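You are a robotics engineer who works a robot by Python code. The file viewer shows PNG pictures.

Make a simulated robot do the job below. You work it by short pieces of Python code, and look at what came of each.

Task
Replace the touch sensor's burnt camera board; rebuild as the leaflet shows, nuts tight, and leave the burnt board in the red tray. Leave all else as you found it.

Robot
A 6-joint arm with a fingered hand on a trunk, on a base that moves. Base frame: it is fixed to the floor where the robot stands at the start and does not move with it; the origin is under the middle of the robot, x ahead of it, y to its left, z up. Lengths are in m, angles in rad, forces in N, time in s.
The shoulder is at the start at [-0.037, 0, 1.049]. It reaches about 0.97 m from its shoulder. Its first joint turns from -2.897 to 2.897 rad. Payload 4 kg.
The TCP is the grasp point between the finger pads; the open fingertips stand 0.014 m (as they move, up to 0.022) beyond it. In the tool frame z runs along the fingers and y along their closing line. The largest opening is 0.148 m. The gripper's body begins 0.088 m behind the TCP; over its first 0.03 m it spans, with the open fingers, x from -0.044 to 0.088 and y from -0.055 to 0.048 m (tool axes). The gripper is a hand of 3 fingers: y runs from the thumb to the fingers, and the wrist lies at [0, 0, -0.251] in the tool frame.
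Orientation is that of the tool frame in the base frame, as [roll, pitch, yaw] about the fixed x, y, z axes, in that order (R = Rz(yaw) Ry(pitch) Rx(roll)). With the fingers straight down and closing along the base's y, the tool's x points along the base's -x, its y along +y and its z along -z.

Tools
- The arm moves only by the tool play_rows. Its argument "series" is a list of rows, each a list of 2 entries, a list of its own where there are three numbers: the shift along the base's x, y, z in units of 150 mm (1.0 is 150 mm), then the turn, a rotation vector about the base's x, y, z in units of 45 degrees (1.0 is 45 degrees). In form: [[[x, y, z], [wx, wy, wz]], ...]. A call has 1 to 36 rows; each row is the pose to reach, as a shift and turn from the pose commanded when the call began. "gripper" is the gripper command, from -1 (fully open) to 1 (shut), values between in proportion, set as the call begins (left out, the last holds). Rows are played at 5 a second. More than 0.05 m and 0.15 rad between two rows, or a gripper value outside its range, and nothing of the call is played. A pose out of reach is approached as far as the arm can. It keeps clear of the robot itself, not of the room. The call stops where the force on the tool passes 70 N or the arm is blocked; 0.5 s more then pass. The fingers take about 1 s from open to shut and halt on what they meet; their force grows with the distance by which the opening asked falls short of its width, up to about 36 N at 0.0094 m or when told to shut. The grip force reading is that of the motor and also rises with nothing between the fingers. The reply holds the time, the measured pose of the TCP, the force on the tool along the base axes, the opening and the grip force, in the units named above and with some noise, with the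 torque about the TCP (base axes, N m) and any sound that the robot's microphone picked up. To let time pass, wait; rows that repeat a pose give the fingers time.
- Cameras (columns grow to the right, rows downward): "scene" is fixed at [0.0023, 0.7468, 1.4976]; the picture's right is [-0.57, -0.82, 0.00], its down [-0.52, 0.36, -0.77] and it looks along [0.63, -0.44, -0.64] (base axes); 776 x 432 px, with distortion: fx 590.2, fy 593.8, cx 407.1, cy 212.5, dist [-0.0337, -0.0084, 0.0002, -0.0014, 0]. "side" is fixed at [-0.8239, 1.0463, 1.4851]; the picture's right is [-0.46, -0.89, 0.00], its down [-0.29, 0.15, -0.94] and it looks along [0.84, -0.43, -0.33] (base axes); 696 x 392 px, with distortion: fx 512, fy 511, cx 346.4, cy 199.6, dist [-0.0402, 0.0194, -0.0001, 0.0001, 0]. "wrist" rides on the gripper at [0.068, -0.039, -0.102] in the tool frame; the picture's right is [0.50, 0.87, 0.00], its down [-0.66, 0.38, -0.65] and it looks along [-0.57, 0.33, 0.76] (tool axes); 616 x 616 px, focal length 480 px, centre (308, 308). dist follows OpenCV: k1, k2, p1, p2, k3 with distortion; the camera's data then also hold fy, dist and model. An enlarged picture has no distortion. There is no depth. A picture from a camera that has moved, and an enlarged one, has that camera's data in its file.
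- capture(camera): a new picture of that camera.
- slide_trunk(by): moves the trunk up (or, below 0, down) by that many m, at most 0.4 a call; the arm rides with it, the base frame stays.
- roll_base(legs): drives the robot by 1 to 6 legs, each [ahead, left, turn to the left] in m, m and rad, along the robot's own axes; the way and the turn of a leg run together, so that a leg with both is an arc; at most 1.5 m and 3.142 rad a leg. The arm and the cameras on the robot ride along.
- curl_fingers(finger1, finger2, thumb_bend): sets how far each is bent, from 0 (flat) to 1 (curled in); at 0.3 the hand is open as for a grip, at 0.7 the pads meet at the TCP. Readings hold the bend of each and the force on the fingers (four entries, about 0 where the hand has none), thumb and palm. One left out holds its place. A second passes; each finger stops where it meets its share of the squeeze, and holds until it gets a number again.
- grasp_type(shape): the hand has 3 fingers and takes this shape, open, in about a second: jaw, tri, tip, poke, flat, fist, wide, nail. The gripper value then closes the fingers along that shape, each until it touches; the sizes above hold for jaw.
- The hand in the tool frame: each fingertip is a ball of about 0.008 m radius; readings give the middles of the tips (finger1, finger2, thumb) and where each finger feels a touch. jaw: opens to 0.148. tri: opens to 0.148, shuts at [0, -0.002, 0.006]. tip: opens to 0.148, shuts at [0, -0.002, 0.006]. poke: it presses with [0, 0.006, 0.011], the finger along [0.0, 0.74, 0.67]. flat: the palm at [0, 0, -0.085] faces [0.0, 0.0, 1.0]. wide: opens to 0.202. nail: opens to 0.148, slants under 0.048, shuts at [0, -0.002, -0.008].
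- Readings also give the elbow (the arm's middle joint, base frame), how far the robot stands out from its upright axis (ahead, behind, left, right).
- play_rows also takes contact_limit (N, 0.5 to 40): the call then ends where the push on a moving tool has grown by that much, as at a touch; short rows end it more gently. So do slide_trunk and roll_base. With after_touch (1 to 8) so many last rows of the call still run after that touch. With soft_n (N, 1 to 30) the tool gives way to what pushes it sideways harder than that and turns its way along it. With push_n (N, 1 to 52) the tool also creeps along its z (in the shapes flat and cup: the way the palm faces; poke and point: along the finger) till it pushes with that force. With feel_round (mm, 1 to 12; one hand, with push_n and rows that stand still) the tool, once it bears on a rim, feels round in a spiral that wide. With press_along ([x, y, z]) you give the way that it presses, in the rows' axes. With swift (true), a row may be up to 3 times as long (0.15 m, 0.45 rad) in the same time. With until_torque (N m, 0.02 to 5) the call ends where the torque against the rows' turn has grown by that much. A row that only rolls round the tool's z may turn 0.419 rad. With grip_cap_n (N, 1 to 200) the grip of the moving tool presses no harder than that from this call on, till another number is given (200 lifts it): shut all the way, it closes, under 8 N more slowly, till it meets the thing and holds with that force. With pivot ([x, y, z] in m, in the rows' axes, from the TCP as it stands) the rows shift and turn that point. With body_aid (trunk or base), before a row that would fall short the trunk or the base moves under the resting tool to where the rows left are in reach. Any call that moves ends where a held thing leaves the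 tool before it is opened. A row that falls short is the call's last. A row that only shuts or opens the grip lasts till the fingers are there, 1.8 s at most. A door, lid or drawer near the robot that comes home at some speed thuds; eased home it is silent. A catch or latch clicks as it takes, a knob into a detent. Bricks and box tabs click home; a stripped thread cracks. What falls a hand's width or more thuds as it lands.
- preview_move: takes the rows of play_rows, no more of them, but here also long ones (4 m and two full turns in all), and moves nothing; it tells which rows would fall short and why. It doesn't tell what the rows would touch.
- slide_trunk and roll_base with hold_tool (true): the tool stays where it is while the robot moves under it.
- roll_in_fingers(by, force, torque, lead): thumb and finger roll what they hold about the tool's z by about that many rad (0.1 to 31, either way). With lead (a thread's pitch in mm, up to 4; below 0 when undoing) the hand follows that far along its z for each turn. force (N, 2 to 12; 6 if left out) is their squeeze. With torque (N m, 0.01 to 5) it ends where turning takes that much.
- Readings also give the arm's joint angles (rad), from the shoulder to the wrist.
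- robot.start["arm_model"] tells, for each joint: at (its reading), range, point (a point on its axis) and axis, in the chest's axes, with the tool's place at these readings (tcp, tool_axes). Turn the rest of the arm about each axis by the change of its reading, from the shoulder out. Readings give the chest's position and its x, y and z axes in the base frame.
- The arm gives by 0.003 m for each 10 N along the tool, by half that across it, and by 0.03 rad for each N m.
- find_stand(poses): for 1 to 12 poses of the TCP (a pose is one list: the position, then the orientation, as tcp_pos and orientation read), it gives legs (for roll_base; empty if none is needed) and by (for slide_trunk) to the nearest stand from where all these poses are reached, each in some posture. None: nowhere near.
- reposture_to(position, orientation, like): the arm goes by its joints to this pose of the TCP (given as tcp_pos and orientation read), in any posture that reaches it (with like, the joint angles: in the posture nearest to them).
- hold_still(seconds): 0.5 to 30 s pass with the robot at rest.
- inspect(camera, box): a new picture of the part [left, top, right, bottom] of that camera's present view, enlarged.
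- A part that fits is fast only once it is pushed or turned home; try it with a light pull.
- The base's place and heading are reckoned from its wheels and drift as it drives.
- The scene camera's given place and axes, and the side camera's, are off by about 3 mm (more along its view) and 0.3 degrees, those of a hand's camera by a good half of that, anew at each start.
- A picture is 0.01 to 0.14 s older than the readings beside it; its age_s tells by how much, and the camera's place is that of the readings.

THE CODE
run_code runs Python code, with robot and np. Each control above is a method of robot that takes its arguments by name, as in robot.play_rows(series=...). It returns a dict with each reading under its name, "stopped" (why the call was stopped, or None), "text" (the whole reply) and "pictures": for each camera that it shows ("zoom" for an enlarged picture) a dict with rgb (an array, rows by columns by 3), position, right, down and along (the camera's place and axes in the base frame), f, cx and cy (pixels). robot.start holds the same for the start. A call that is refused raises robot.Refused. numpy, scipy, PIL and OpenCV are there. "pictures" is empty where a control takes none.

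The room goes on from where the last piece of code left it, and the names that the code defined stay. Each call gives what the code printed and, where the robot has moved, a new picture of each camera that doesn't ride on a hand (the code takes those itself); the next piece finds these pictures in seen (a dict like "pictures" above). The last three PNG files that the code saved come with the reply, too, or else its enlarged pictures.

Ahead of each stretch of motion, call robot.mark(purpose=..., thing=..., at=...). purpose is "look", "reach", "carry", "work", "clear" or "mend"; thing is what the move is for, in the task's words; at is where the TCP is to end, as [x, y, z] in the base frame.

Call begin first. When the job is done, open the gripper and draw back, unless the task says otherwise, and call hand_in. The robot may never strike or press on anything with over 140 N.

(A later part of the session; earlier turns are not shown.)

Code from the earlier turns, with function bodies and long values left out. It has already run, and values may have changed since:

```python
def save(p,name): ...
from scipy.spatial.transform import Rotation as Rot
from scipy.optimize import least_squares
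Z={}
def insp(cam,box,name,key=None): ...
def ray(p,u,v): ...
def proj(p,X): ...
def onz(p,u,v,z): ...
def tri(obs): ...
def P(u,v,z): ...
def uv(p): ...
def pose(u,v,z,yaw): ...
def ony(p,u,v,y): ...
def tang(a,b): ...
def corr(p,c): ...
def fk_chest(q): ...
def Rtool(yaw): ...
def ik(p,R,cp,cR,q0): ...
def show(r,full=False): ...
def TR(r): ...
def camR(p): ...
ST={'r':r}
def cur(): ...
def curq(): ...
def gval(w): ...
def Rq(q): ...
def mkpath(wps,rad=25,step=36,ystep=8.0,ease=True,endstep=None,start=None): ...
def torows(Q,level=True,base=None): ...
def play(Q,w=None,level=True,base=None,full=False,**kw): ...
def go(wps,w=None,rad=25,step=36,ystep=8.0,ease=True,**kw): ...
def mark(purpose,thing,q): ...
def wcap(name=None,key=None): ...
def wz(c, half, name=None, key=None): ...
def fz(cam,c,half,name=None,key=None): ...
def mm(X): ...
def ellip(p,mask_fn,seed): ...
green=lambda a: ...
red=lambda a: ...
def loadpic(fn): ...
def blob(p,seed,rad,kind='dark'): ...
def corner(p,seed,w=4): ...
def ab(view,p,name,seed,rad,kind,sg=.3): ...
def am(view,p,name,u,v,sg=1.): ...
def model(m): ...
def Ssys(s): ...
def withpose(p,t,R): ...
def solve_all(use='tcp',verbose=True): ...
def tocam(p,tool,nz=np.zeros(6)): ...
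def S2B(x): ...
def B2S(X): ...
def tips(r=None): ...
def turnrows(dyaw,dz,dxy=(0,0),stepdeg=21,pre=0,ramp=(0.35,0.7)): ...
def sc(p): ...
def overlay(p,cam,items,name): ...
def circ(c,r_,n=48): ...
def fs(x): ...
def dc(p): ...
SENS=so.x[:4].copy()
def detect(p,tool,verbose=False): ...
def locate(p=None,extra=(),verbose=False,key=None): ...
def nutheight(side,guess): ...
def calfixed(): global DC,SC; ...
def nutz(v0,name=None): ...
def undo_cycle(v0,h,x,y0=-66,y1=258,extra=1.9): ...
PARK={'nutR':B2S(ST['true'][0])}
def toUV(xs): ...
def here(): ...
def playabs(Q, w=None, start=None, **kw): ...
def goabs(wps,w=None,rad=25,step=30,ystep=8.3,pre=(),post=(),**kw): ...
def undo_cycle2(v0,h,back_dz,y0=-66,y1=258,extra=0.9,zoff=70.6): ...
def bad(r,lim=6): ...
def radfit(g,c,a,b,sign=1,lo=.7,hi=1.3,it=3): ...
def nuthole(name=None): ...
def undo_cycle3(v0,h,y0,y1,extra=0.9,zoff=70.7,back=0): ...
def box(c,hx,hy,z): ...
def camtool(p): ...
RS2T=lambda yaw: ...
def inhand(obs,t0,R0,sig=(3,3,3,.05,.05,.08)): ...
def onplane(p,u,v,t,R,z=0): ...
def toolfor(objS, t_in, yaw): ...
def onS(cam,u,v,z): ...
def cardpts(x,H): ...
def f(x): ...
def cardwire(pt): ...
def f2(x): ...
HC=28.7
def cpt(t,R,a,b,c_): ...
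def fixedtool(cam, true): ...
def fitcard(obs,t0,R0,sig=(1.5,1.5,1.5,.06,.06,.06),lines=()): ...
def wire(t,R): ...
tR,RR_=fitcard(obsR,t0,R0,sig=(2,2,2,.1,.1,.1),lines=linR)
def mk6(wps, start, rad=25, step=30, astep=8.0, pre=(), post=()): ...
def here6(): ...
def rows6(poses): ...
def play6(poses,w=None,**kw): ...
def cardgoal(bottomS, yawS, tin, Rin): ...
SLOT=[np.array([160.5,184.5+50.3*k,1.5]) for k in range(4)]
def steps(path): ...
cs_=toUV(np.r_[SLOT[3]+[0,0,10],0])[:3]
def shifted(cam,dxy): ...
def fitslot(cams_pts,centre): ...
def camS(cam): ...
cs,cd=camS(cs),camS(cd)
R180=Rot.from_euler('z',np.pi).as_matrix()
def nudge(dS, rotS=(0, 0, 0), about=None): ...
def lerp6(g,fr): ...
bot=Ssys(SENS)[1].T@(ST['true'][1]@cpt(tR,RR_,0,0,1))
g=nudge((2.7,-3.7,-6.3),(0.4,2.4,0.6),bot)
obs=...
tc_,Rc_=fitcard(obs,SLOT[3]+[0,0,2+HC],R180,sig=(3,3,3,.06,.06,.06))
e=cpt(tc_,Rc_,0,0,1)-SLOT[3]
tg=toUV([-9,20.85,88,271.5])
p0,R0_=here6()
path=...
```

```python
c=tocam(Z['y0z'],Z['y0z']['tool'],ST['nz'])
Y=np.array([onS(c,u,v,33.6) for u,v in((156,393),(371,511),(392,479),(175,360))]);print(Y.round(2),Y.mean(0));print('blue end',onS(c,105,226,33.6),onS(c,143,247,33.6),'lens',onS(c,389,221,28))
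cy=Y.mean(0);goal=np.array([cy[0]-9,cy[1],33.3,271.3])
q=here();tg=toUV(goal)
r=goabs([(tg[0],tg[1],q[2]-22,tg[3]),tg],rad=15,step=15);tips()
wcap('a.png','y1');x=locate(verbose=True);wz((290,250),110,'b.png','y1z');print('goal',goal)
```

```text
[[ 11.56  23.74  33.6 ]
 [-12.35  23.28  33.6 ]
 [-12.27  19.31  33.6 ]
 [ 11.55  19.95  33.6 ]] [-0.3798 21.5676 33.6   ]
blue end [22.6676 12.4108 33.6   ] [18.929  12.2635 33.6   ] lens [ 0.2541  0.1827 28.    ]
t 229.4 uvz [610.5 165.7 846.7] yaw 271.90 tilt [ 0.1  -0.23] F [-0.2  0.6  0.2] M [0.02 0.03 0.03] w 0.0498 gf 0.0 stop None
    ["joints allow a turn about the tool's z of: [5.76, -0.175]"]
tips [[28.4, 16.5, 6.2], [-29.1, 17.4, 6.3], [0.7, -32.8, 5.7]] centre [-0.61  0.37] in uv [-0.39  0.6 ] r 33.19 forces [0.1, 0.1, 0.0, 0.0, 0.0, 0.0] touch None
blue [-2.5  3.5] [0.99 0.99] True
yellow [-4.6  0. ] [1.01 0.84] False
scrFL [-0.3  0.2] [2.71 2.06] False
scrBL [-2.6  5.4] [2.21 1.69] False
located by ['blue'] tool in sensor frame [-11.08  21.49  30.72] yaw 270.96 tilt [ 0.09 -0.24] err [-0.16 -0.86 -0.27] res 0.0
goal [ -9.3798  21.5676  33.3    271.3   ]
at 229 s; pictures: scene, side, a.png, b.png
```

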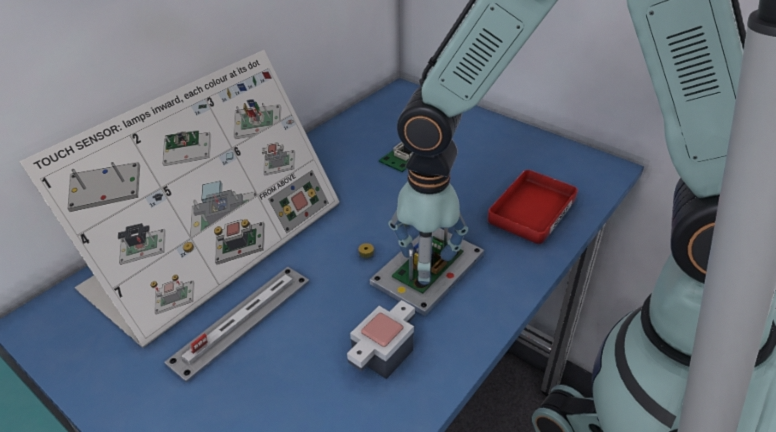

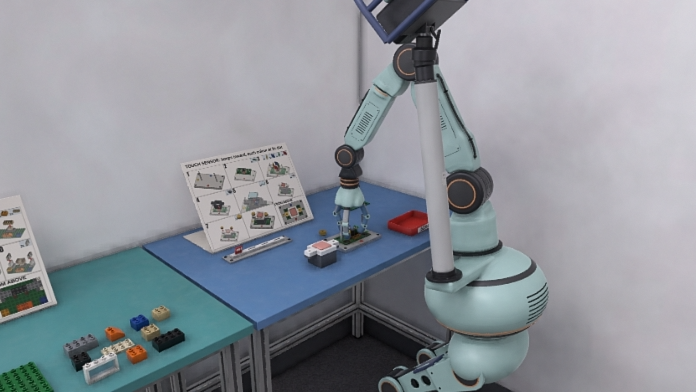

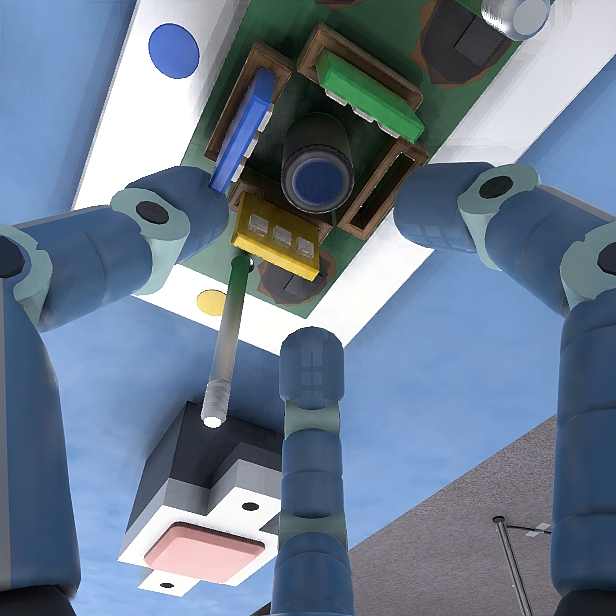

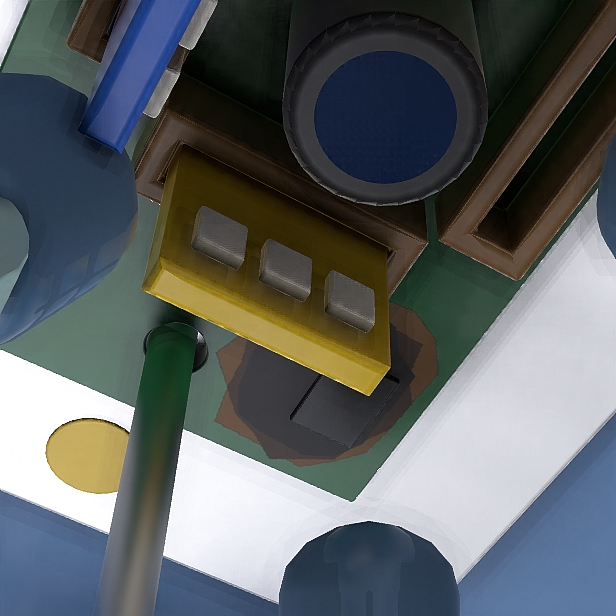

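```python
z=Z['y1z']
ex=[(z,tuple(Y[i]),u+.5,v+.5,1.5) for i,(u,v) in enumerate(((142,290),(370,398),(392,368),(162,259)))]+[(z,(0.25,0.18,28),385.5,117.5,1.5)]
x=locate(Z['y1'],extra=ex)
goal[2]=32.5;tg=toUV(goal);q=here();print(tg-q)
r=playabs([tg]*8,w=0,grip_cap_n=6);tips();print(r['bend'])
wcap('a.png','y2');x=locate();wz((290,250),110,'b.png','y2z');fz('scene',toUV([0,10,25,0])[:3],28,'c.png');
```

```text
located by ['blue', (np.float64(11.559459784041309), np.float64(23.735064709847038), np.float64(33.60000000000007)), (np.float64(-12.351441950741517), np.float64(23.28206809373104), np.float64(33.60000000000007)), (np.float64(-12.273447466060013), np.float64(19.306363722373316), np.float64(33.60000000000007)), (np.float64(11.546403851591585), np.float64(19.946773060233834), np.float64(33.60000000000007)), (0.25, 0.18, 28)] tool in sensor frame [-11.19  20.99  32.25] yaw 271.04 tilt [ 0.01 -0.27] err [-0.26 -1.36  1.26] res 1.7
[1.8001 0.5986 0.2509 0.2641]
t 231.4 uvz [613.1 165.8 847.2] yaw 271.90 tilt [ 0.21 -0.22] F [0.4 0.4 0.4] M [-0.    0.02  0.  ] w 0.018 gf 5.3 stop None
    ['mean force: [0.11, -0.01, 0.34]', 'touch: [[0.0044, 0.0028, 0.0062], [-0.0013, 0.0038, 0.006], [0.0, -0.0191, 0.0056]]', "joints allow a turn about the tool's z of: [5.76, -0.175]"]
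tips [[10.2, 6.8, 6.5], [-6.7, 4.0, 5.6], [0.0, -25.0, 6.2]] centre [ 4.1  -8.78] in uv [ 8.91 -3.81] r 16.73 forces [3.7, 3.3, 0.0, 0.0, 3.3, 0.1] touch [[0.0044, 0.0028, 0.0062], [-0.0013, 0.0038, 0.006], [0.0, -0.0191, 0.0056]]
[0.68, 0.7, 0.61]
located by ['blue'] tool in sensor frame [-8.32 21.8  31.3 ] yaw 271.00 tilt [ 0.21 -0.23] err [-0.06 -0.61 -0.19] res 0.0
at 231 s; pictures: scene, side, a.png, b.png, c.png
```

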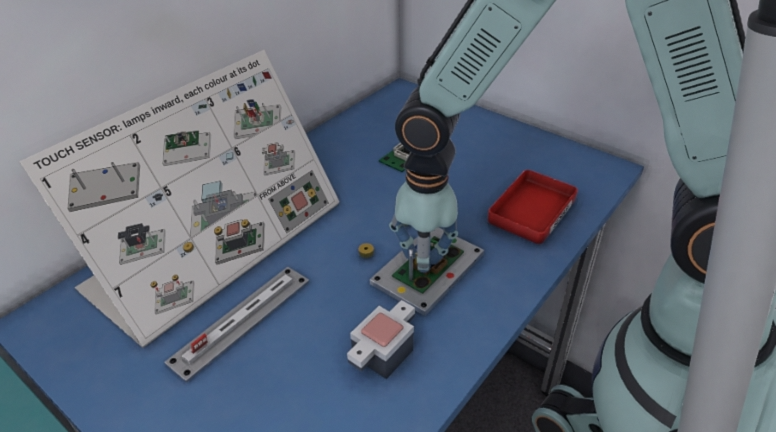

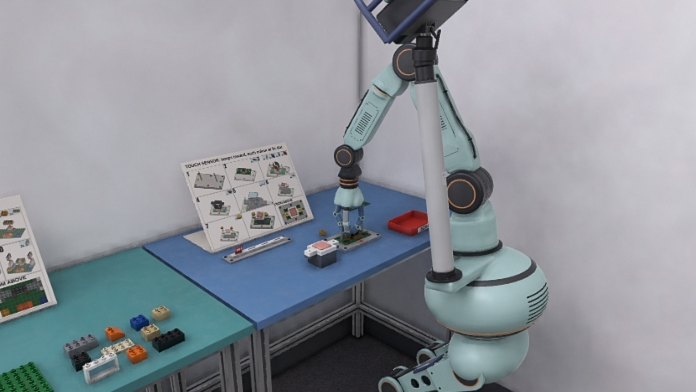

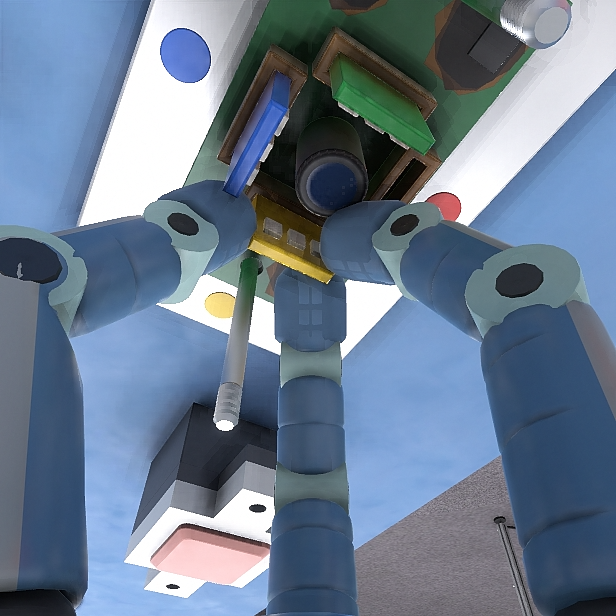

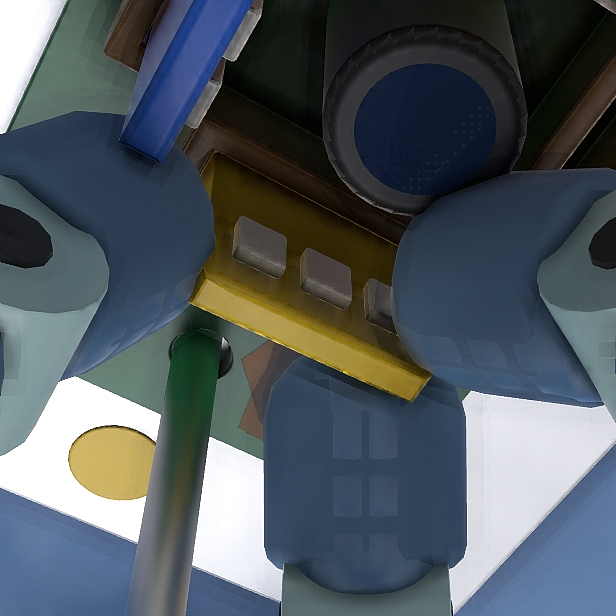

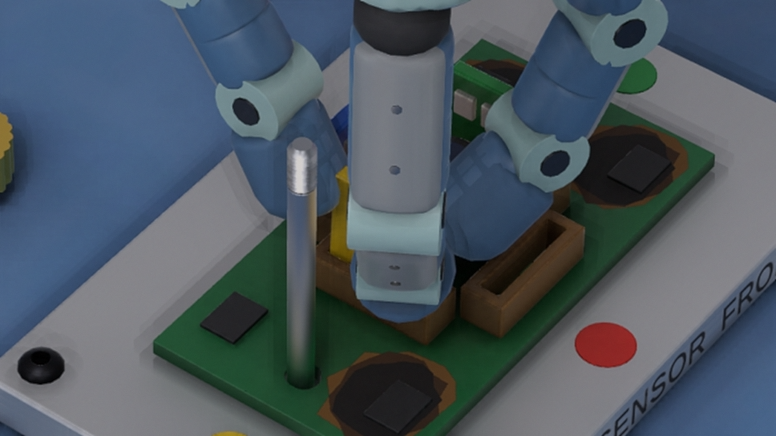

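```python
mark('carry','yellow lamp board: to the rack',toUV(np.r_[SLOT[2]+[0,0,20],0]))
q=here()
r=playabs([q+[0,0,dz,0] for dz in (0.7,2.5,5,8,12,17)]);tips()
wcap('a.png','y3');x=locate();wz((290,250),70,'b.png','y3z');fz('side',toUV([0,10,30,0])[:3],12,'c.png');
```

```text
t 233.1 uvz [613.4 165.2 865.3] yaw 271.90 tilt [ 0.21 -0.22] F [-0.4  0.  -0.4] M [ 0.02  0.04 -0.02] w 0.0207 gf 4.2 stop None
    ['touch: [[0.0048, 0.0028, 0.005], [0.0003, 0.0033, 0.0064], [0.0003, -0.0189, 0.005]]', "joints allow a turn about the tool's z of: [5.76, -0.175]"]
tips [[10.2, 6.8, 6.5], [-5.8, 3.4, 4.5], [-0.4, -25.4, 5.2]] centre [ 5.29 -9.43] in uv [ 9.6  -4.97] r 16.95 forces [3.9, 2.9, 0.0, 0.0, 3.1, 0.2] touch [[0.0048, 0.0028, 0.005], [0.0003, 0.0033, 0.0064], [0.0003, -0.0189, 0.005]]
located by ['red', 'blue'] tool in sensor frame [-7.91 21.39 49.38] yaw 271.17 tilt [ 0.22 -0.23] err [ 0.13 -0.42 -0.21] res 0.1
at 233 s; pictures: scene, side, a.png, b.png, c.png
```

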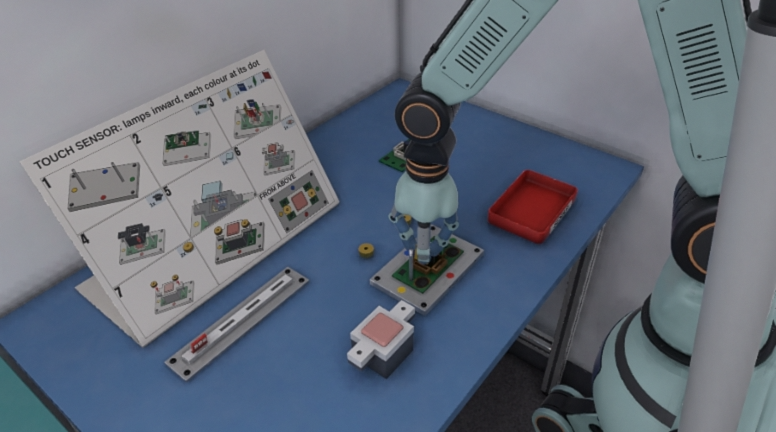

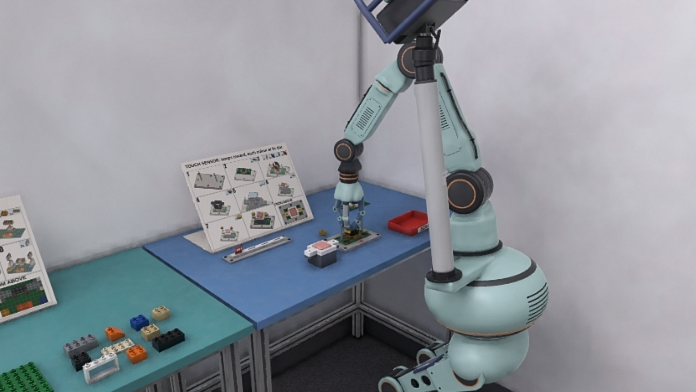

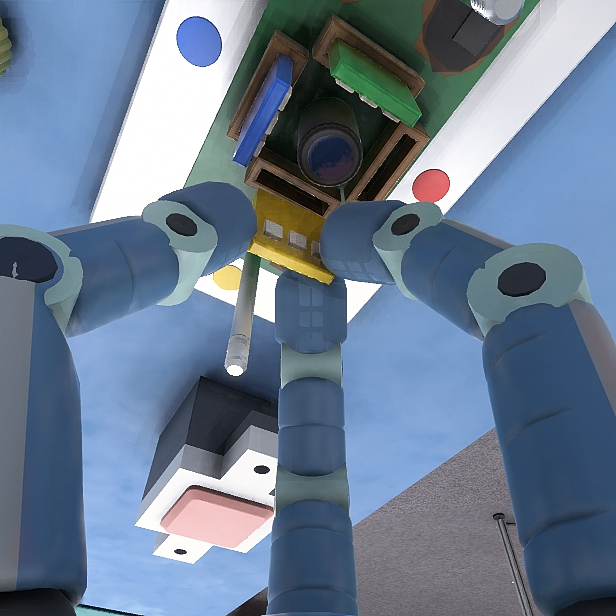

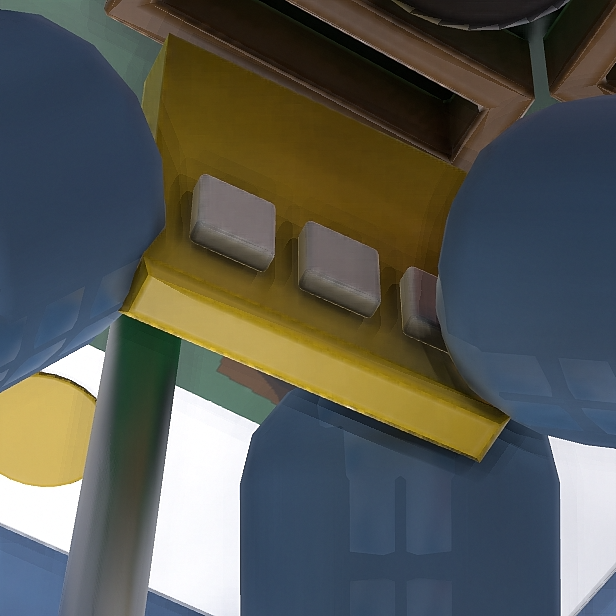

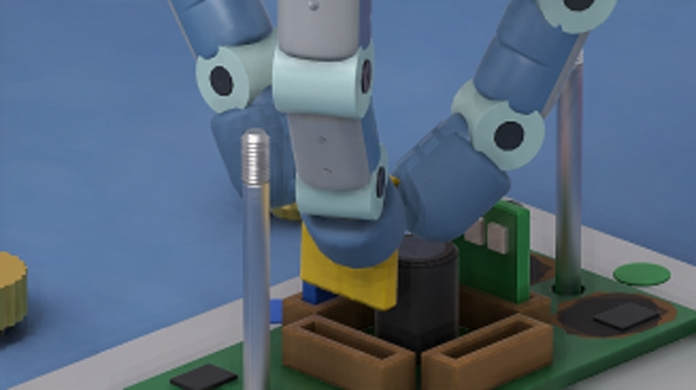

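```python
RD=np.diag([1.,-1,-1])
cw=camtool(Z['y3z'])
tY,RY=fitcard([(cw,(-1,1,0),119,313,2),(cw,(1,1,0),143,260,3),(cw,(-1,-1,0),479,464,2),(cw,(1,-1,0),510,418,3),(cw,(1,1,1),169,33,2),(cw,(-1,1,1),146,77,4)],np.array([1,-8,-1.3]),RD,sig=(2,2,1,.1,.1,.1),lines=[(cw,(1,1,1),(1,-1,1),465,171,2)])
overlay(Z['y3z'],cw,wire(tY,RY),'a.png')
SLOT=[np.array([162.6,180.9+50.3*k,1.0]) for k in range(4)]
g=cardgoal(SLOT[2]+[0,0,6],180,tY,RY);print(g[0],np.degrees(uv(g[1][:,2])))
```

```text
card top centre [ 0.82 -6.71 -2.05] moved [-0.18  1.29 -0.75] turned deg [ 1.2 -1.9 -1.6] sd [0.33 0.17 0.51] [0.3 0.3 0.4] 
 res [-0.6  0.3  1.2  0.  -0.6 -0.   0.3 -0.6  0.3 -0.4 -0.3  1.   0. ]
[781.1484 434.0265 849.461 ] [ -1.8519   1.1578 -57.2541]
at 233 s; pictures: a.png
```

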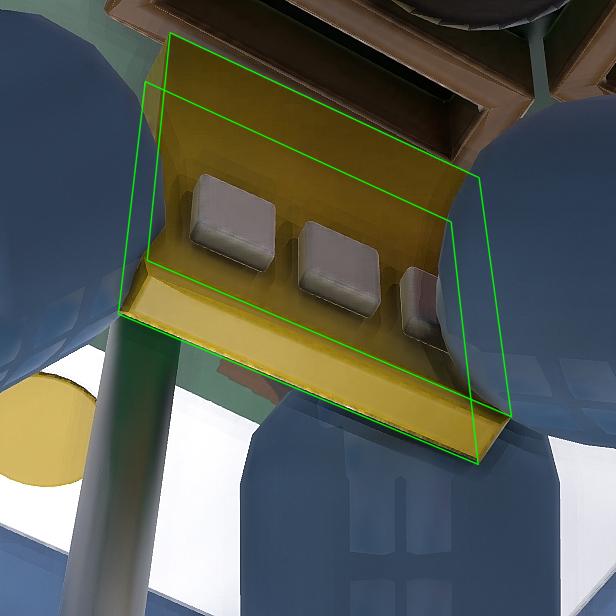

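```python
p0,R0_=here6()
def mid(Ra,Rb,f_): return Rot.from_rotvec(Rot.from_matrix(Rb@Ra.T).as_rotvec()*f_).as_matrix()@Ra
path=mk6([(np.r_[p0[:2],935],R0_),(np.array([g[0][0]-5,g[0][1]-10,900]),g[1]),g],(p0,R0_),rad=18,step=28,astep=7.3)
r=play6(path);tips()
wcap('a.png','y4');wz((290,215),100,'b.png','y4z');cs_=toUV(np.r_[SLOT[2]+[0,0,10],0])[:3];fz('side',cs_,8,'c.png','y4d');
```

```text
t 237.4 uvz [781.  435.6 849.7] yaw 179.71 tilt [-1.94  1.13] F [ 0.6  0.5 -0.3] M [ 0.03 -0.02 -0.03] w 0.0195 gf 4.5 stop None
tips [[9.6, 7.0, 6.1], [-5.7, 4.2, 5.8], [-0.1, -24.2, 4.5]] centre [ 4.54 -8.53] in uv [-4.58 -8.51] r 16.34 forces [4.3, 3.3, 0.1, 0.1, 2.6, 0.0] touch [[0.0049, 0.0045, 0.0056], [-0.0001, 0.0041, 0.0064], [0.0005, -0.0178, 0.0046]]
at 237 s; pictures: scene, side, a.png, b.png, c.png
```

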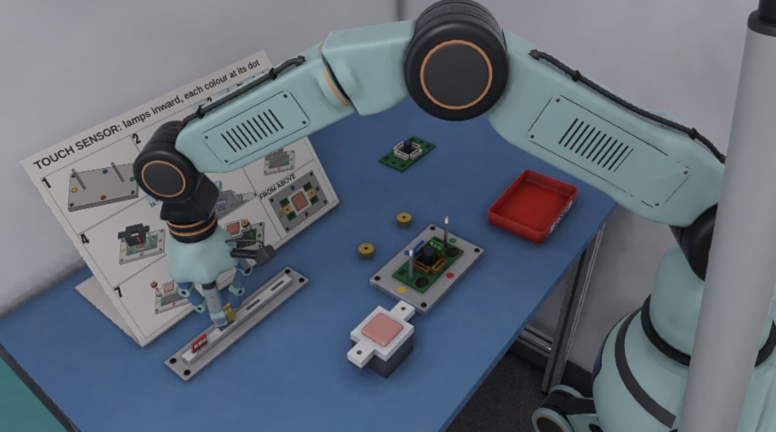

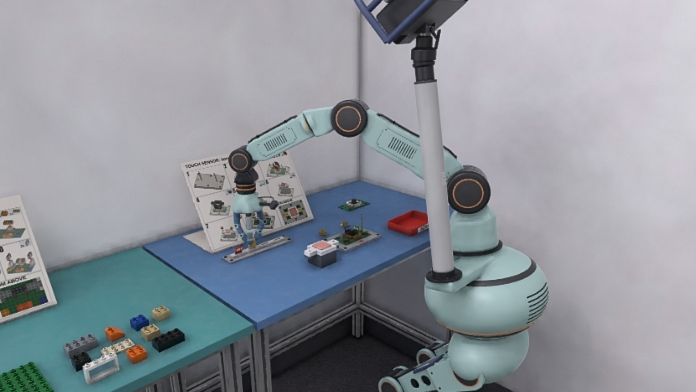

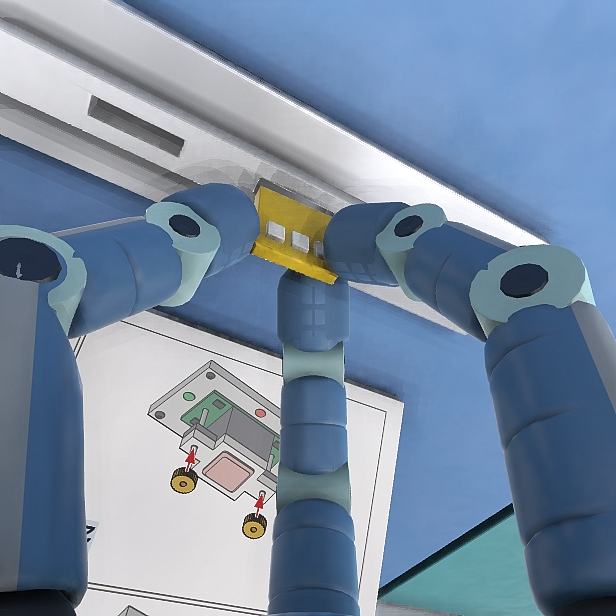

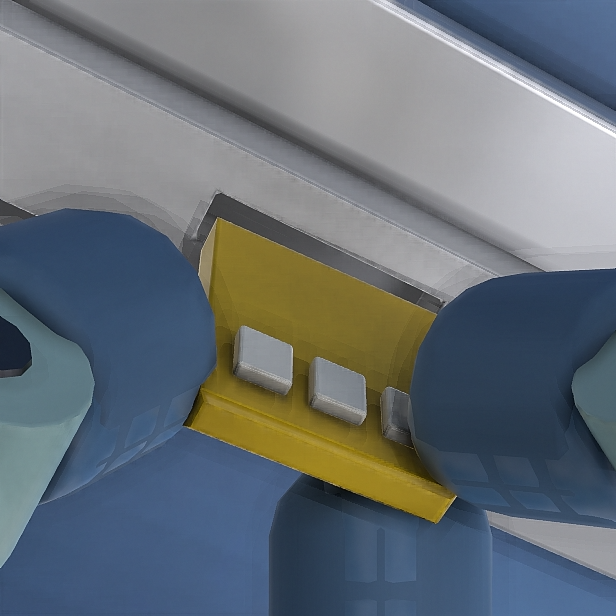

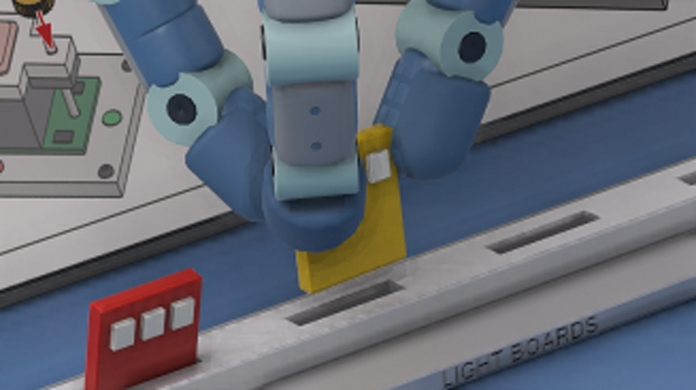

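```python
def toolS(true=None):
    tt,RR=true or ST['true'];o,Rs=Ssys(SENS);return Rs.T@(tt-o)*1000,Rs.T@RR
def joint(wcard,wfix,fixed,tin,Rin,wlines=(),wfixlines=(),sig_in=(1.5,1.5,1,.06,.06,.06),sig_tool=(1.5,1.5,1.5,.004,.004,.007),pt=None,quiet=False):
    # wcard: (pic, corner, u, v, sg); wfix: (pic, XS, u, v, sg); fixed: [(camS, [(XS,u,v)], [(corner,u,v)], sg)]
    pt=pt or cpt
    ta,Ra=toolS();tb,Rb=toolS(cur());t0=(ta+tb)/2;R0=mid(Ra,Rb,.5)
    def parts(x):
        tt=t0+x[:3];RT=Rot.from_rotvec(x[3:6]).as_matrix()@R0;ti=tin+x[6:9];Ri=Rot.from_rotvec(x[9:12]).as_matrix()@Rin
        return tt,RT,ti,Ri
    def ln(cam,A,B,u,v):
        a,b=proj(cam,np.array([A,B]));n=np.array([-(b-a)[1],(b-a)[0]])/np.linalg.norm(b-a);return (np.array([u+.5,v+.5])-a)@n
    def f(x):
        tt,RT,ti,Ri=parts(x);r=list(x[:6]/np.array(sig_tool))+list(x[6:12]/np.array(sig_in))
        for p,X,u,v,sg in wcard: r+=list((proj(camtool(p),pt(ti,Ri,*X))-[u+.5,v+.5])/sg)
        for p,A,B,u,v,sg in wlines: r.append(ln(camtool(p),pt(ti,Ri,*A),pt(ti,Ri,*B),u,v)/sg)
        for p,X,u,v,sg in wfix: r+=list((proj(camtool(p),RT.T@(np.array(X,float)-tt))-[u+.5,v+.5])/sg)
        for p,A,B,u,v,sg in wfixlines: r.append(ln(camtool(p),RT.T@(np.array(A,float)-tt),RT.T@(np.array(B,float)-tt),u,v)/sg)
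        for i,(cam,fp,cp,sg) in enumerate(fixed):
            c=shifted(cam,x[12+2*i:14+2*i]);r+=list(x[12+2*i:14+2*i]/15)
            for X,u,v in fp: r+=list((proj(c,np.array(X,float))-[u+.5,v+.5])/sg)
            for X,u,v in cp: r+=list((proj(c,tt+RT@pt(ti,Ri,*X))-[u+.5,v+.5])/sg)
        return np.array(r)
    n=12+2*len(fixed);xs=np.r_[1,1,1,.01,.01,.01,1,1,1,.02,.02,.02,np.ones(n-12)]
    so=least_squares(f,np.zeros(n),x_scale=xs,loss='soft_l1',f_scale=1.5);tt,RT,ti,Ri=parts(so.x)
    o,Rs=Ssys(SENS);ST['true']=(o+Rs@tt/1000,Rs@RT)
    C=np.linalg.inv(so.jac.T@so.jac)
    def bot(x): tt,RT,ti,Ri=parts(x);return tt+RT@pt(ti,Ri,0,0,1)
    J=np.stack([(bot(so.x+np.eye(n)[i]*1e-5)-bot(so.x))/1e-5 for i in range(n)],1)
    if not quiet: print('tool err',so.x[:3].round(2),np.degrees(so.x[3:6]).round(2),'in-hand change',so.x[6:9].round(2),np.degrees(so.x[9:12]).round(1),'foot sd',np.sqrt(np.diag(J@C@J.T)).round(2),'\n res',so.fun[12:].round(1))
    return ti,Ri
def offset(tin,Rin,targetS,yawS):
    tt,RT=toolS();b=tt+RT@cpt(tin,Rin,0,0,1);e=np.degrees(Rot.from_matrix(RT@Rin@Rot.from_euler('z',np.radians(yawS)).as_matrix().T).as_rotvec())
    print('foot rel. target',(b-targetS).round(2),'turned',e.round(2));return b-targetS,e
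def sl(k,a,b): return SLOT[k]+[a*2.9,b*13.0,0]
z=Z['y4z'];p=Z['y4']
tY,RY=joint([(z,(1,1,1),217,215,1.5),(z,(-1,1,0),183,427,2),(z,(-1,-1,0),437,524,1.5),(z,(1,-1,0),458,494,2.5),(z,(1,1,0),201,389,2.5)],
 [(z,sl(2,-1,-1),217,191,2),(z,sl(2,1,-1),188,240,3),(z,sl(2,-1,1),448,303,3),(p,sl(1,-1,-1),92,93.5,1),(p,sl(1,-1,1),186,139,1),(p,sl(1,1,1),179,157,1),(p,sl(1,1,-1),87,115,1)],
 [(camS(dc(Z['y4d'])),[(sl(2,1,1),285,317),(sl(2,-1,1),299,326),(sl(2,1,-1),391,278),(sl(2,-1,-1),405,287),(sl(1,1,1),486,246),(sl(1,-1,1),499,254),(sl(1,1,-1),587,210),(sl(1,-1,-1),601,218)],[((1,-1,1),310,294),((-1,-1,1),299,287),((1,1,1),407,258),((1,1,0),393,127)],1.5)],
 tY,RY,wlines=[(z,(1,1,1),(1,-1,1),437,315,1.5)])
e,rot=offset(tY,RY,SLOT[2],180)
```

```text
tool err [-0.53 -2.33  0.64] [-0.08  0.01  0.09] in-hand change [ 0.1   0.76 -0.09] [ 1.1  2.3 -0.7] foot sd [0.25 0.2  0.26] 
 res [ 0.4  1.  -0.  -0.8 -1.   0.5  0.2 -0.6  0.7 -0.   0.2  1.6  0.1  2.5 -0.3 -0.6 -0.7 -0.4  1.  -1.7  0.4 -1.4 -0.2 -0.3 -1.  -0.2  0.3 -0.7  0.1  1.  -0.3
 -1.5  1.1  0.2  0.6 -0.9 -0.3  1.5 -0.3 -1.3 -0.2  0.5 -0.3  1.2 -0.5  0.7  0.9 -0.5 -1.  -0.3  0.4]
foot rel. target [-1.81 -1.33  6.9 ] turned [-1.09  2.32  1.05]
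at 237 s; pictures: none, as the robot has not moved
```

```python
def insert(tin,Rin,e,rot,depth,lim=2.5,gain=1.0,extra=1.0):
    bot=toolS()[1]@cpt(tin,Rin,0,0,1)
    g=nudge((-e[0]*gain,-e[1]*gain,0),-rot,bot);p0,R0_=here6()
    h=e[2];zs=[h*.25,h*.5,h-1.5,h+0.5,h+3,h+5.5,h+depth,h+depth+extra]
    L=lerp6(g,(.6,1,1,1,1,1,1,1))
    return play6([(X-[0,0,dz],R) for (X,R),dz in zip(L,zs)],contact_limit=lim)
r=insert(tY,RY,e,rot,7.3);tips()
wcap('a.png','y5');wz((290,215),100,'b.png','y5z');fz('side',cs_,8,'c.png','y5d');
```

```text
t 239.8 uvz [782.1 437.3 836.8] yaw 178.16 tilt [0.3  2.14] F [-0.4 -0.4  0.6] M [ 0.03 -0.02 -0.03] w 0.0195 gf 5.1 stop stopped in row 8: the force on the tool changed by as much as was asked; the commanded pose now lies on the row's line, as far along as the tool got
    ["stopped in row 8: the force on the tool changed by as much as was asked; the commanded pose now lies on the row's line, as far along as the tool got"]
tips [[9.6, 7.0, 6.1], [-6.5, 5.3, 5.0], [-0.1, -24.2, 4.5]] centre [ 3.05 -8.07] in uv [-3.31 -7.96] r 16.43 forces [5.3, 4.2, 0.0, 0.1, 3.3, 0.0] touch [[0.0063, 0.0036, 0.0064], [0.0005, 0.004, 0.0051], [-0.0001, -0.0181, 0.0044]]
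at 240 s; pictures: scene, side, a.png, b.png, c.png
```

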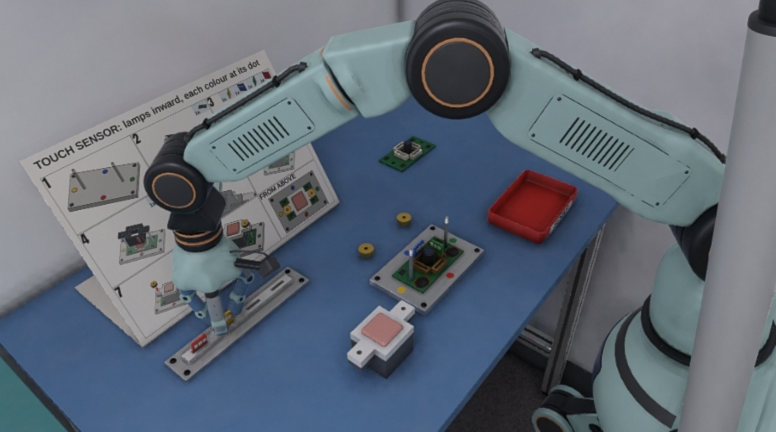

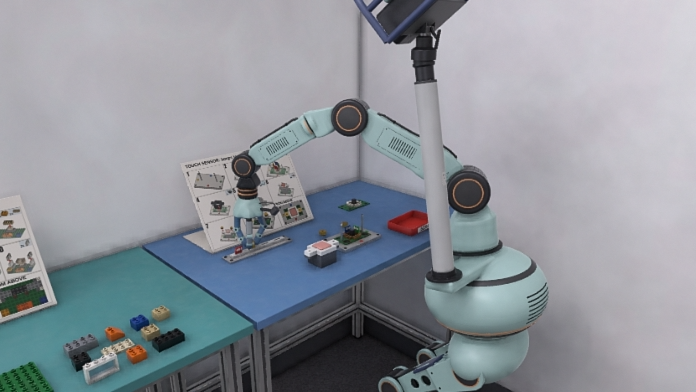

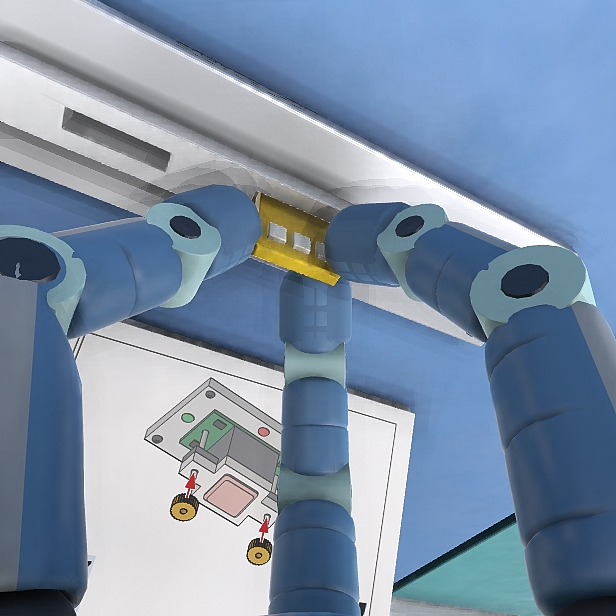

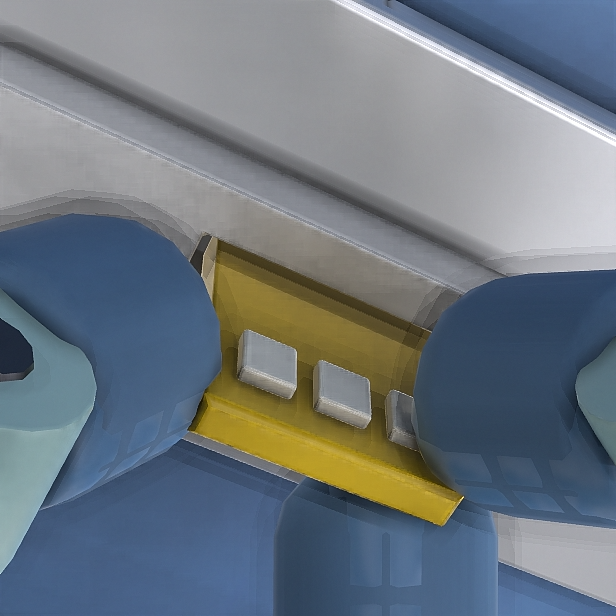

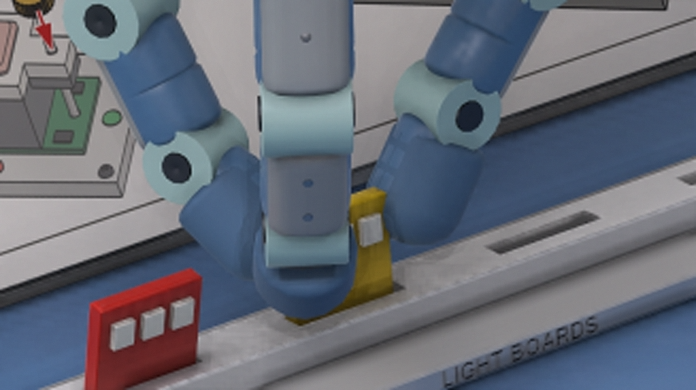

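```python
def leave(thing,w=50,up=32):
    p0,R0_=here6();mark('clear',thing,p0+[0,0,up])
    return play6([(p0+[0,0,dz],R0_) for dz in (0,0,0.5,4,14,up-6,up)],w=w)
def tohover(goalS,thing,w=50,zh=88):
    tg=toUV([goalS[0],goalS[1],zh,goalS[3]]);mark('reach',thing,toUV(goalS));p0,R0_=here6();Rg=Rtool(tg[3])
    d=(tg[:3]-p0)[:2];d/=np.linalg.norm(d)
    path=mk6([(np.r_[p0[:2]+d*35,915],mid(R0_,Rg,.15)),(tg[:3]+np.r_[-d*25,12],mid(R0_,Rg,.96)),(tg[:3],Rg)],(p0,R0_),rad=30,step=30,astep=7.3)
    return play6(path,w=w)
def locate_q(p=None,extra=(),**k):
    import io,contextlib
    b=io.StringIO()
    with contextlib.redirect_stdout(b): x=locate(p,extra,**k)
    s_=b.getvalue();print(s_ if not extra else 'located +extra '+s_[s_.index('tool in sensor'):],end='');return x
r=leave('yellow lamp board');fz('side',cs_,8,'c.png')
goal=np.array([20.85,9,32.5,181.3])
r=tohover(goal,'blue lamp board')
wcap('a.png','b0');x=locate(verbose=True,key='b0');wz(toUV([10,0,25,0])[:3],85,'b.png','b0z');
```

```text
t 242.4 uvz [781.2 436.3 867.1] yaw 178.16 tilt [0.3  2.14] F [-0.1 -0.4  0.3] M [ 0.    0.01 -0.01] w 0.0511 gf 0.1 stop None
t 245.5 uvz [642.1 151.9 901.8] yaw 181.94 tilt [0.16 0.5 ] F [-0.4  0.1 -0.7] M [ 0.   -0.02  0.01] w 0.0511 gf 0.0 stop None
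blue [ 3.3 -7.5] [1.28 1.49] False
scrFL [ 0.2 -1.4] [1.04 1.02] True
scrBL [-1.1 -0.4] [1.05 1.  ] True
scrBR [-3.4 -2.7] [1.04 1.02] True
located by ['scrFL', 'scrBL', 'scrBR'] tool in sensor frame [20.97  9.07 85.21] yaw 181.28 tilt [0.17 0.52] err [ 0.48  0.99 -0.88] res 0.2
at 245 s; pictures: scene, side, c.png, a.png, b.png
```

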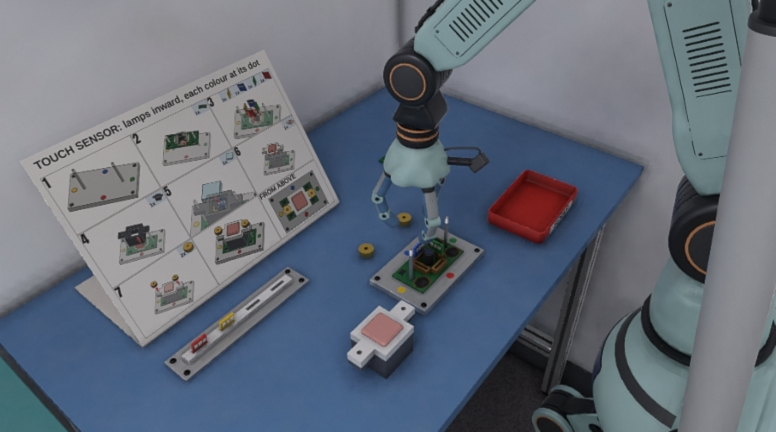

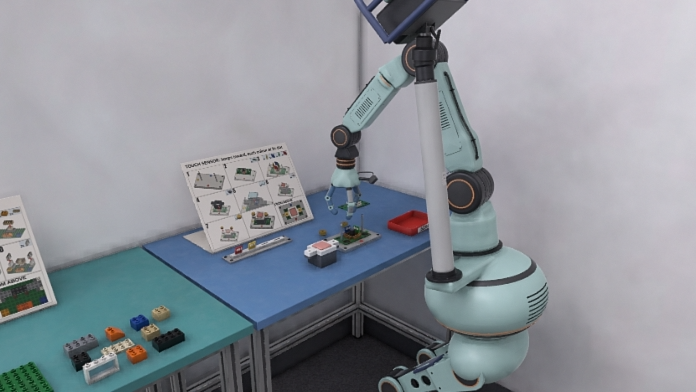

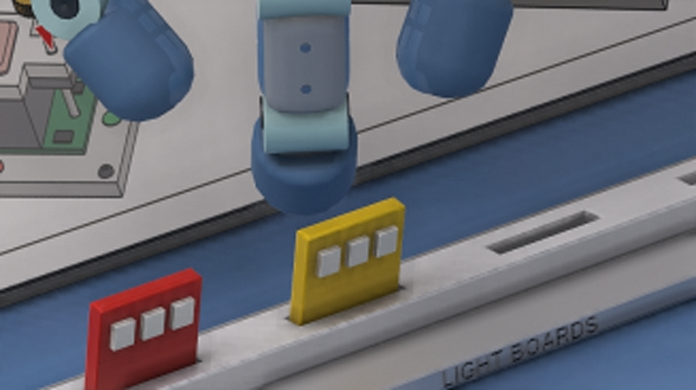

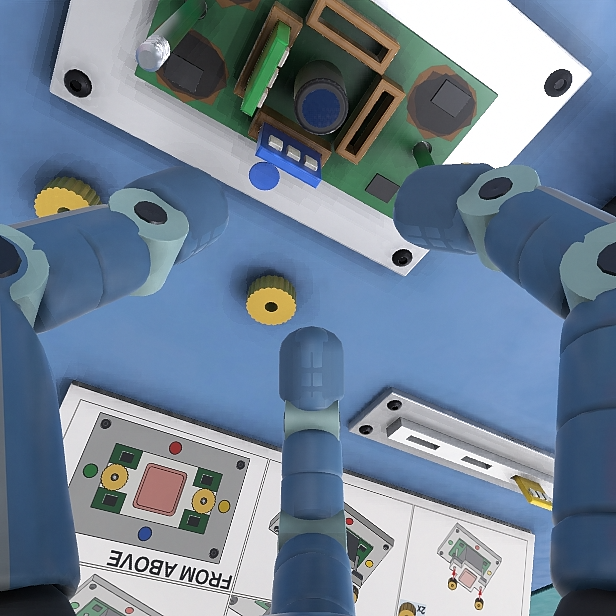

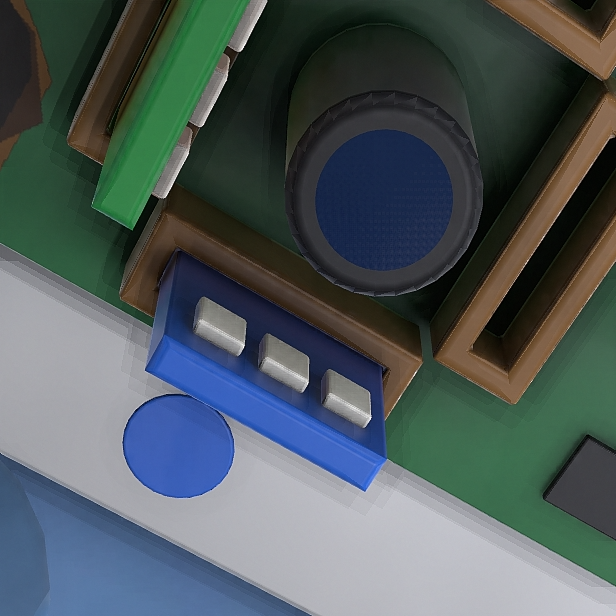

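```python
def readcard(z,px,ztop=33.6):
    c=tocam(z,z['tool'],ST['nz']);Y=np.array([onS(c,u,v,ztop) for u,v in px]);print(Y.round(2),Y.mean(0).round(2));return Y
def down_to(goalS,w=None,step=15):
    tg=toUV(goalS);p0,R0_=here6();Rg=Rtool(tg[3])
    return play6(mk6([(np.r_[tg[:2],p0[2]-min(22,(p0[2]-tg[2])*.5)],Rg),(tg[:3],Rg)],(p0,R0_),rad=12,step=step),w=w)
def settle(goalS,n,**kw):
    tg=toUV(goalS);return play6([(tg[:3],Rtool(tg[3]))]*n,**kw)
B=readcard(Z['b0z'],((145,371),(366,492),(387,460),(164,336)))
goal=np.array([B.mean(0)[0],B.mean(0)[1]+9,32.5,181.3])
r=down_to(goal);tips()
wcap('a.png','b1');x=locate(verbose=True);wz((290,250),110,'b.png','b1z');print('goal',goal)
```

```text
[[ 22.48 -11.91  33.6 ]
 [ 22.32  11.97  33.6 ]
 [ 18.44  11.93  33.6 ]
 [ 18.64 -11.95  33.6 ]] [20.47  0.01 33.6 ]
t 246.9 uvz [640.9 151.8 848.2] yaw 182.34 tilt [-0.05 -0.21] F [-0.6  0.5  0.3] M [-0.02 -0.04  0.02] w 0.0511 gf 0.1 stop None
tips [[27.8, 16.4, 5.8], [-28.3, 16.0, 5.5], [-0.3, -32.7, 4.1]] centre [-0.13 -0.2 ] in uv [ 0.14 -0.2 ] r 32.5 forces [0.1, 0.0, 0.1, 0.0, 0.1, 0.0] touch None
blue [ 6.8 -1.3] [1.08 1.43] False
scrBL [ 0.1 -1.4] [1.06 0.99] True
located by ['scrBL'] tool in sensor frame [19.58  8.17 32.85] yaw 181.49 tilt [-0.04 -0.19] err [0.3  0.2  0.36] res 0.1
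goal [ 20.4718   9.009   32.5    181.3   ]
at 247 s; pictures: scene, side, a.png, b.png
```

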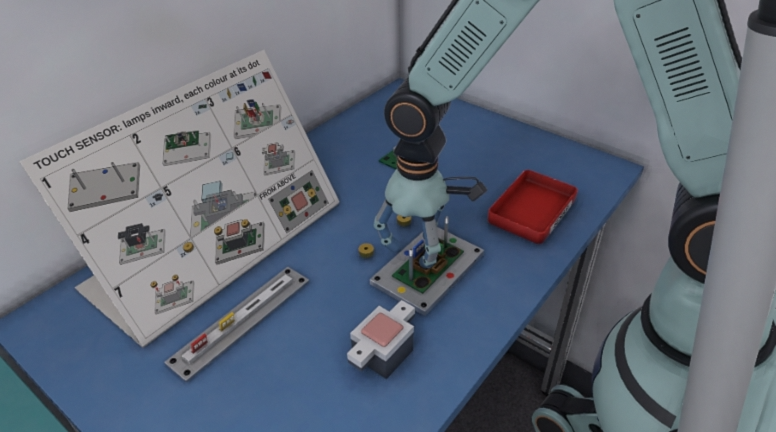

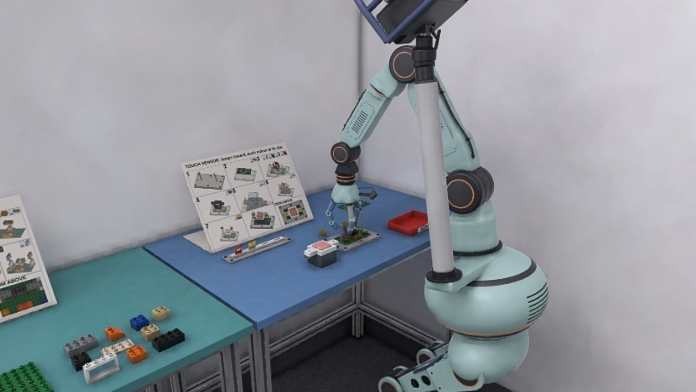

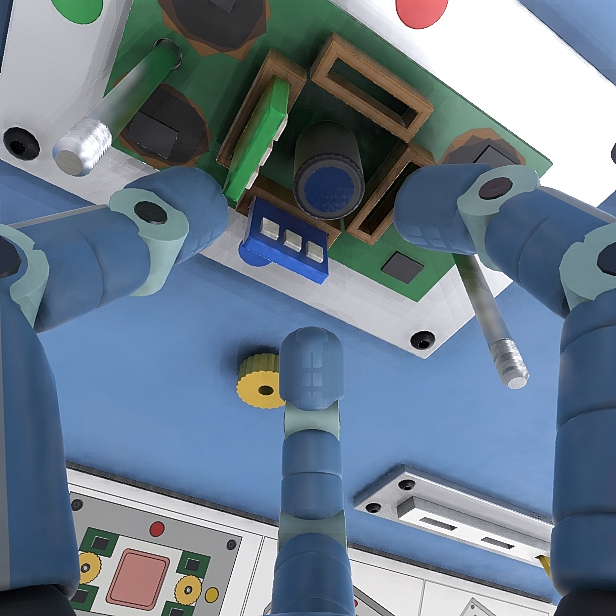

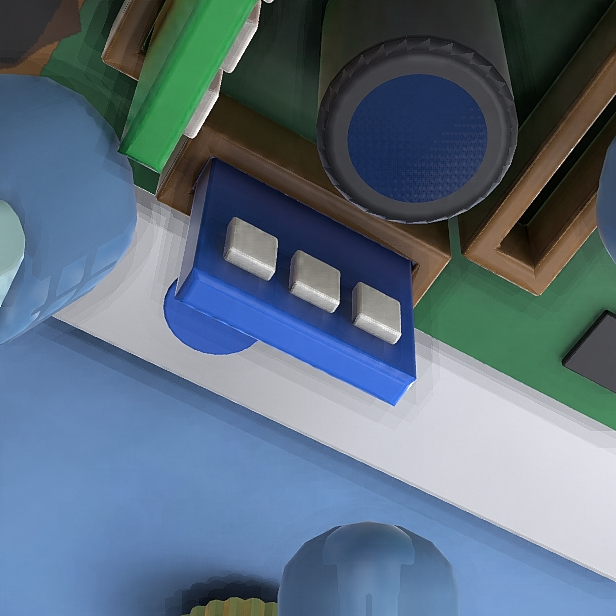

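```python
def grip_and_draw(goalS,x,key,thing,slot):
    g=np.array(goalS,float);g[:3]=x[:3]+(g[:3]-x[:3])*.75
    r=settle(g,7,w=0,grip_cap_n=6);tips()
    if min(r['finger forces'][i] for i in(0,1,4))<1.5 or bad(r,4): print('CHECK');return False
    mark('carry',thing+': to the rack',toUV(np.r_[slot+[0,0,20],0]))
    p0,R0_=here6();r=play6([(p0+[0,0,dz],R0_) for dz in (0.7,2.5,5,8,12,17)]);tips()
    wcap('a.png',key);locate();wz((290,250),70,'b.png',key+'z');return True
z=Z['b1z']
ex=[(z,tuple(B[i]),u+.5,v+.5,1.5) for i,(u,v) in enumerate(((174,298),(395,406),(416,379),(193,267)))]
x=locate_q(Z['b1'],extra=ex)
grip_and_draw(goal,x,'b3','blue lamp board',SLOT[1])
```

```text
located +extra tool in sensor frame [19.68  7.77 33.29] yaw 181.76 tilt [-0.05 -0.23] err [ 0.4  -0.19  0.8 ] res 0.4
t 248.8 uvz [641.9 153.6 847.9] yaw 181.83 tilt [ 0.12 -0.26] F [-0.5 -0.3  0.3] M [-0.01 -0.04 -0.06] w 0.0276 gf 0.1 stop None
    ['mean force: [0.04, -0.18, -0.04]']
tips [[9.4, 5.1, 6.4], [-20.4, 11.3, 5.8], [1.5, -26.8, 5.9]] centre [-8.73 -7.34] in uv [ 8.96 -7.06] r 21.99 forces [0.2, 0.1, 0.0, 0.0, 0.2, 0.0] touch None
CHECK
at 249 s; pictures: scene, side
```

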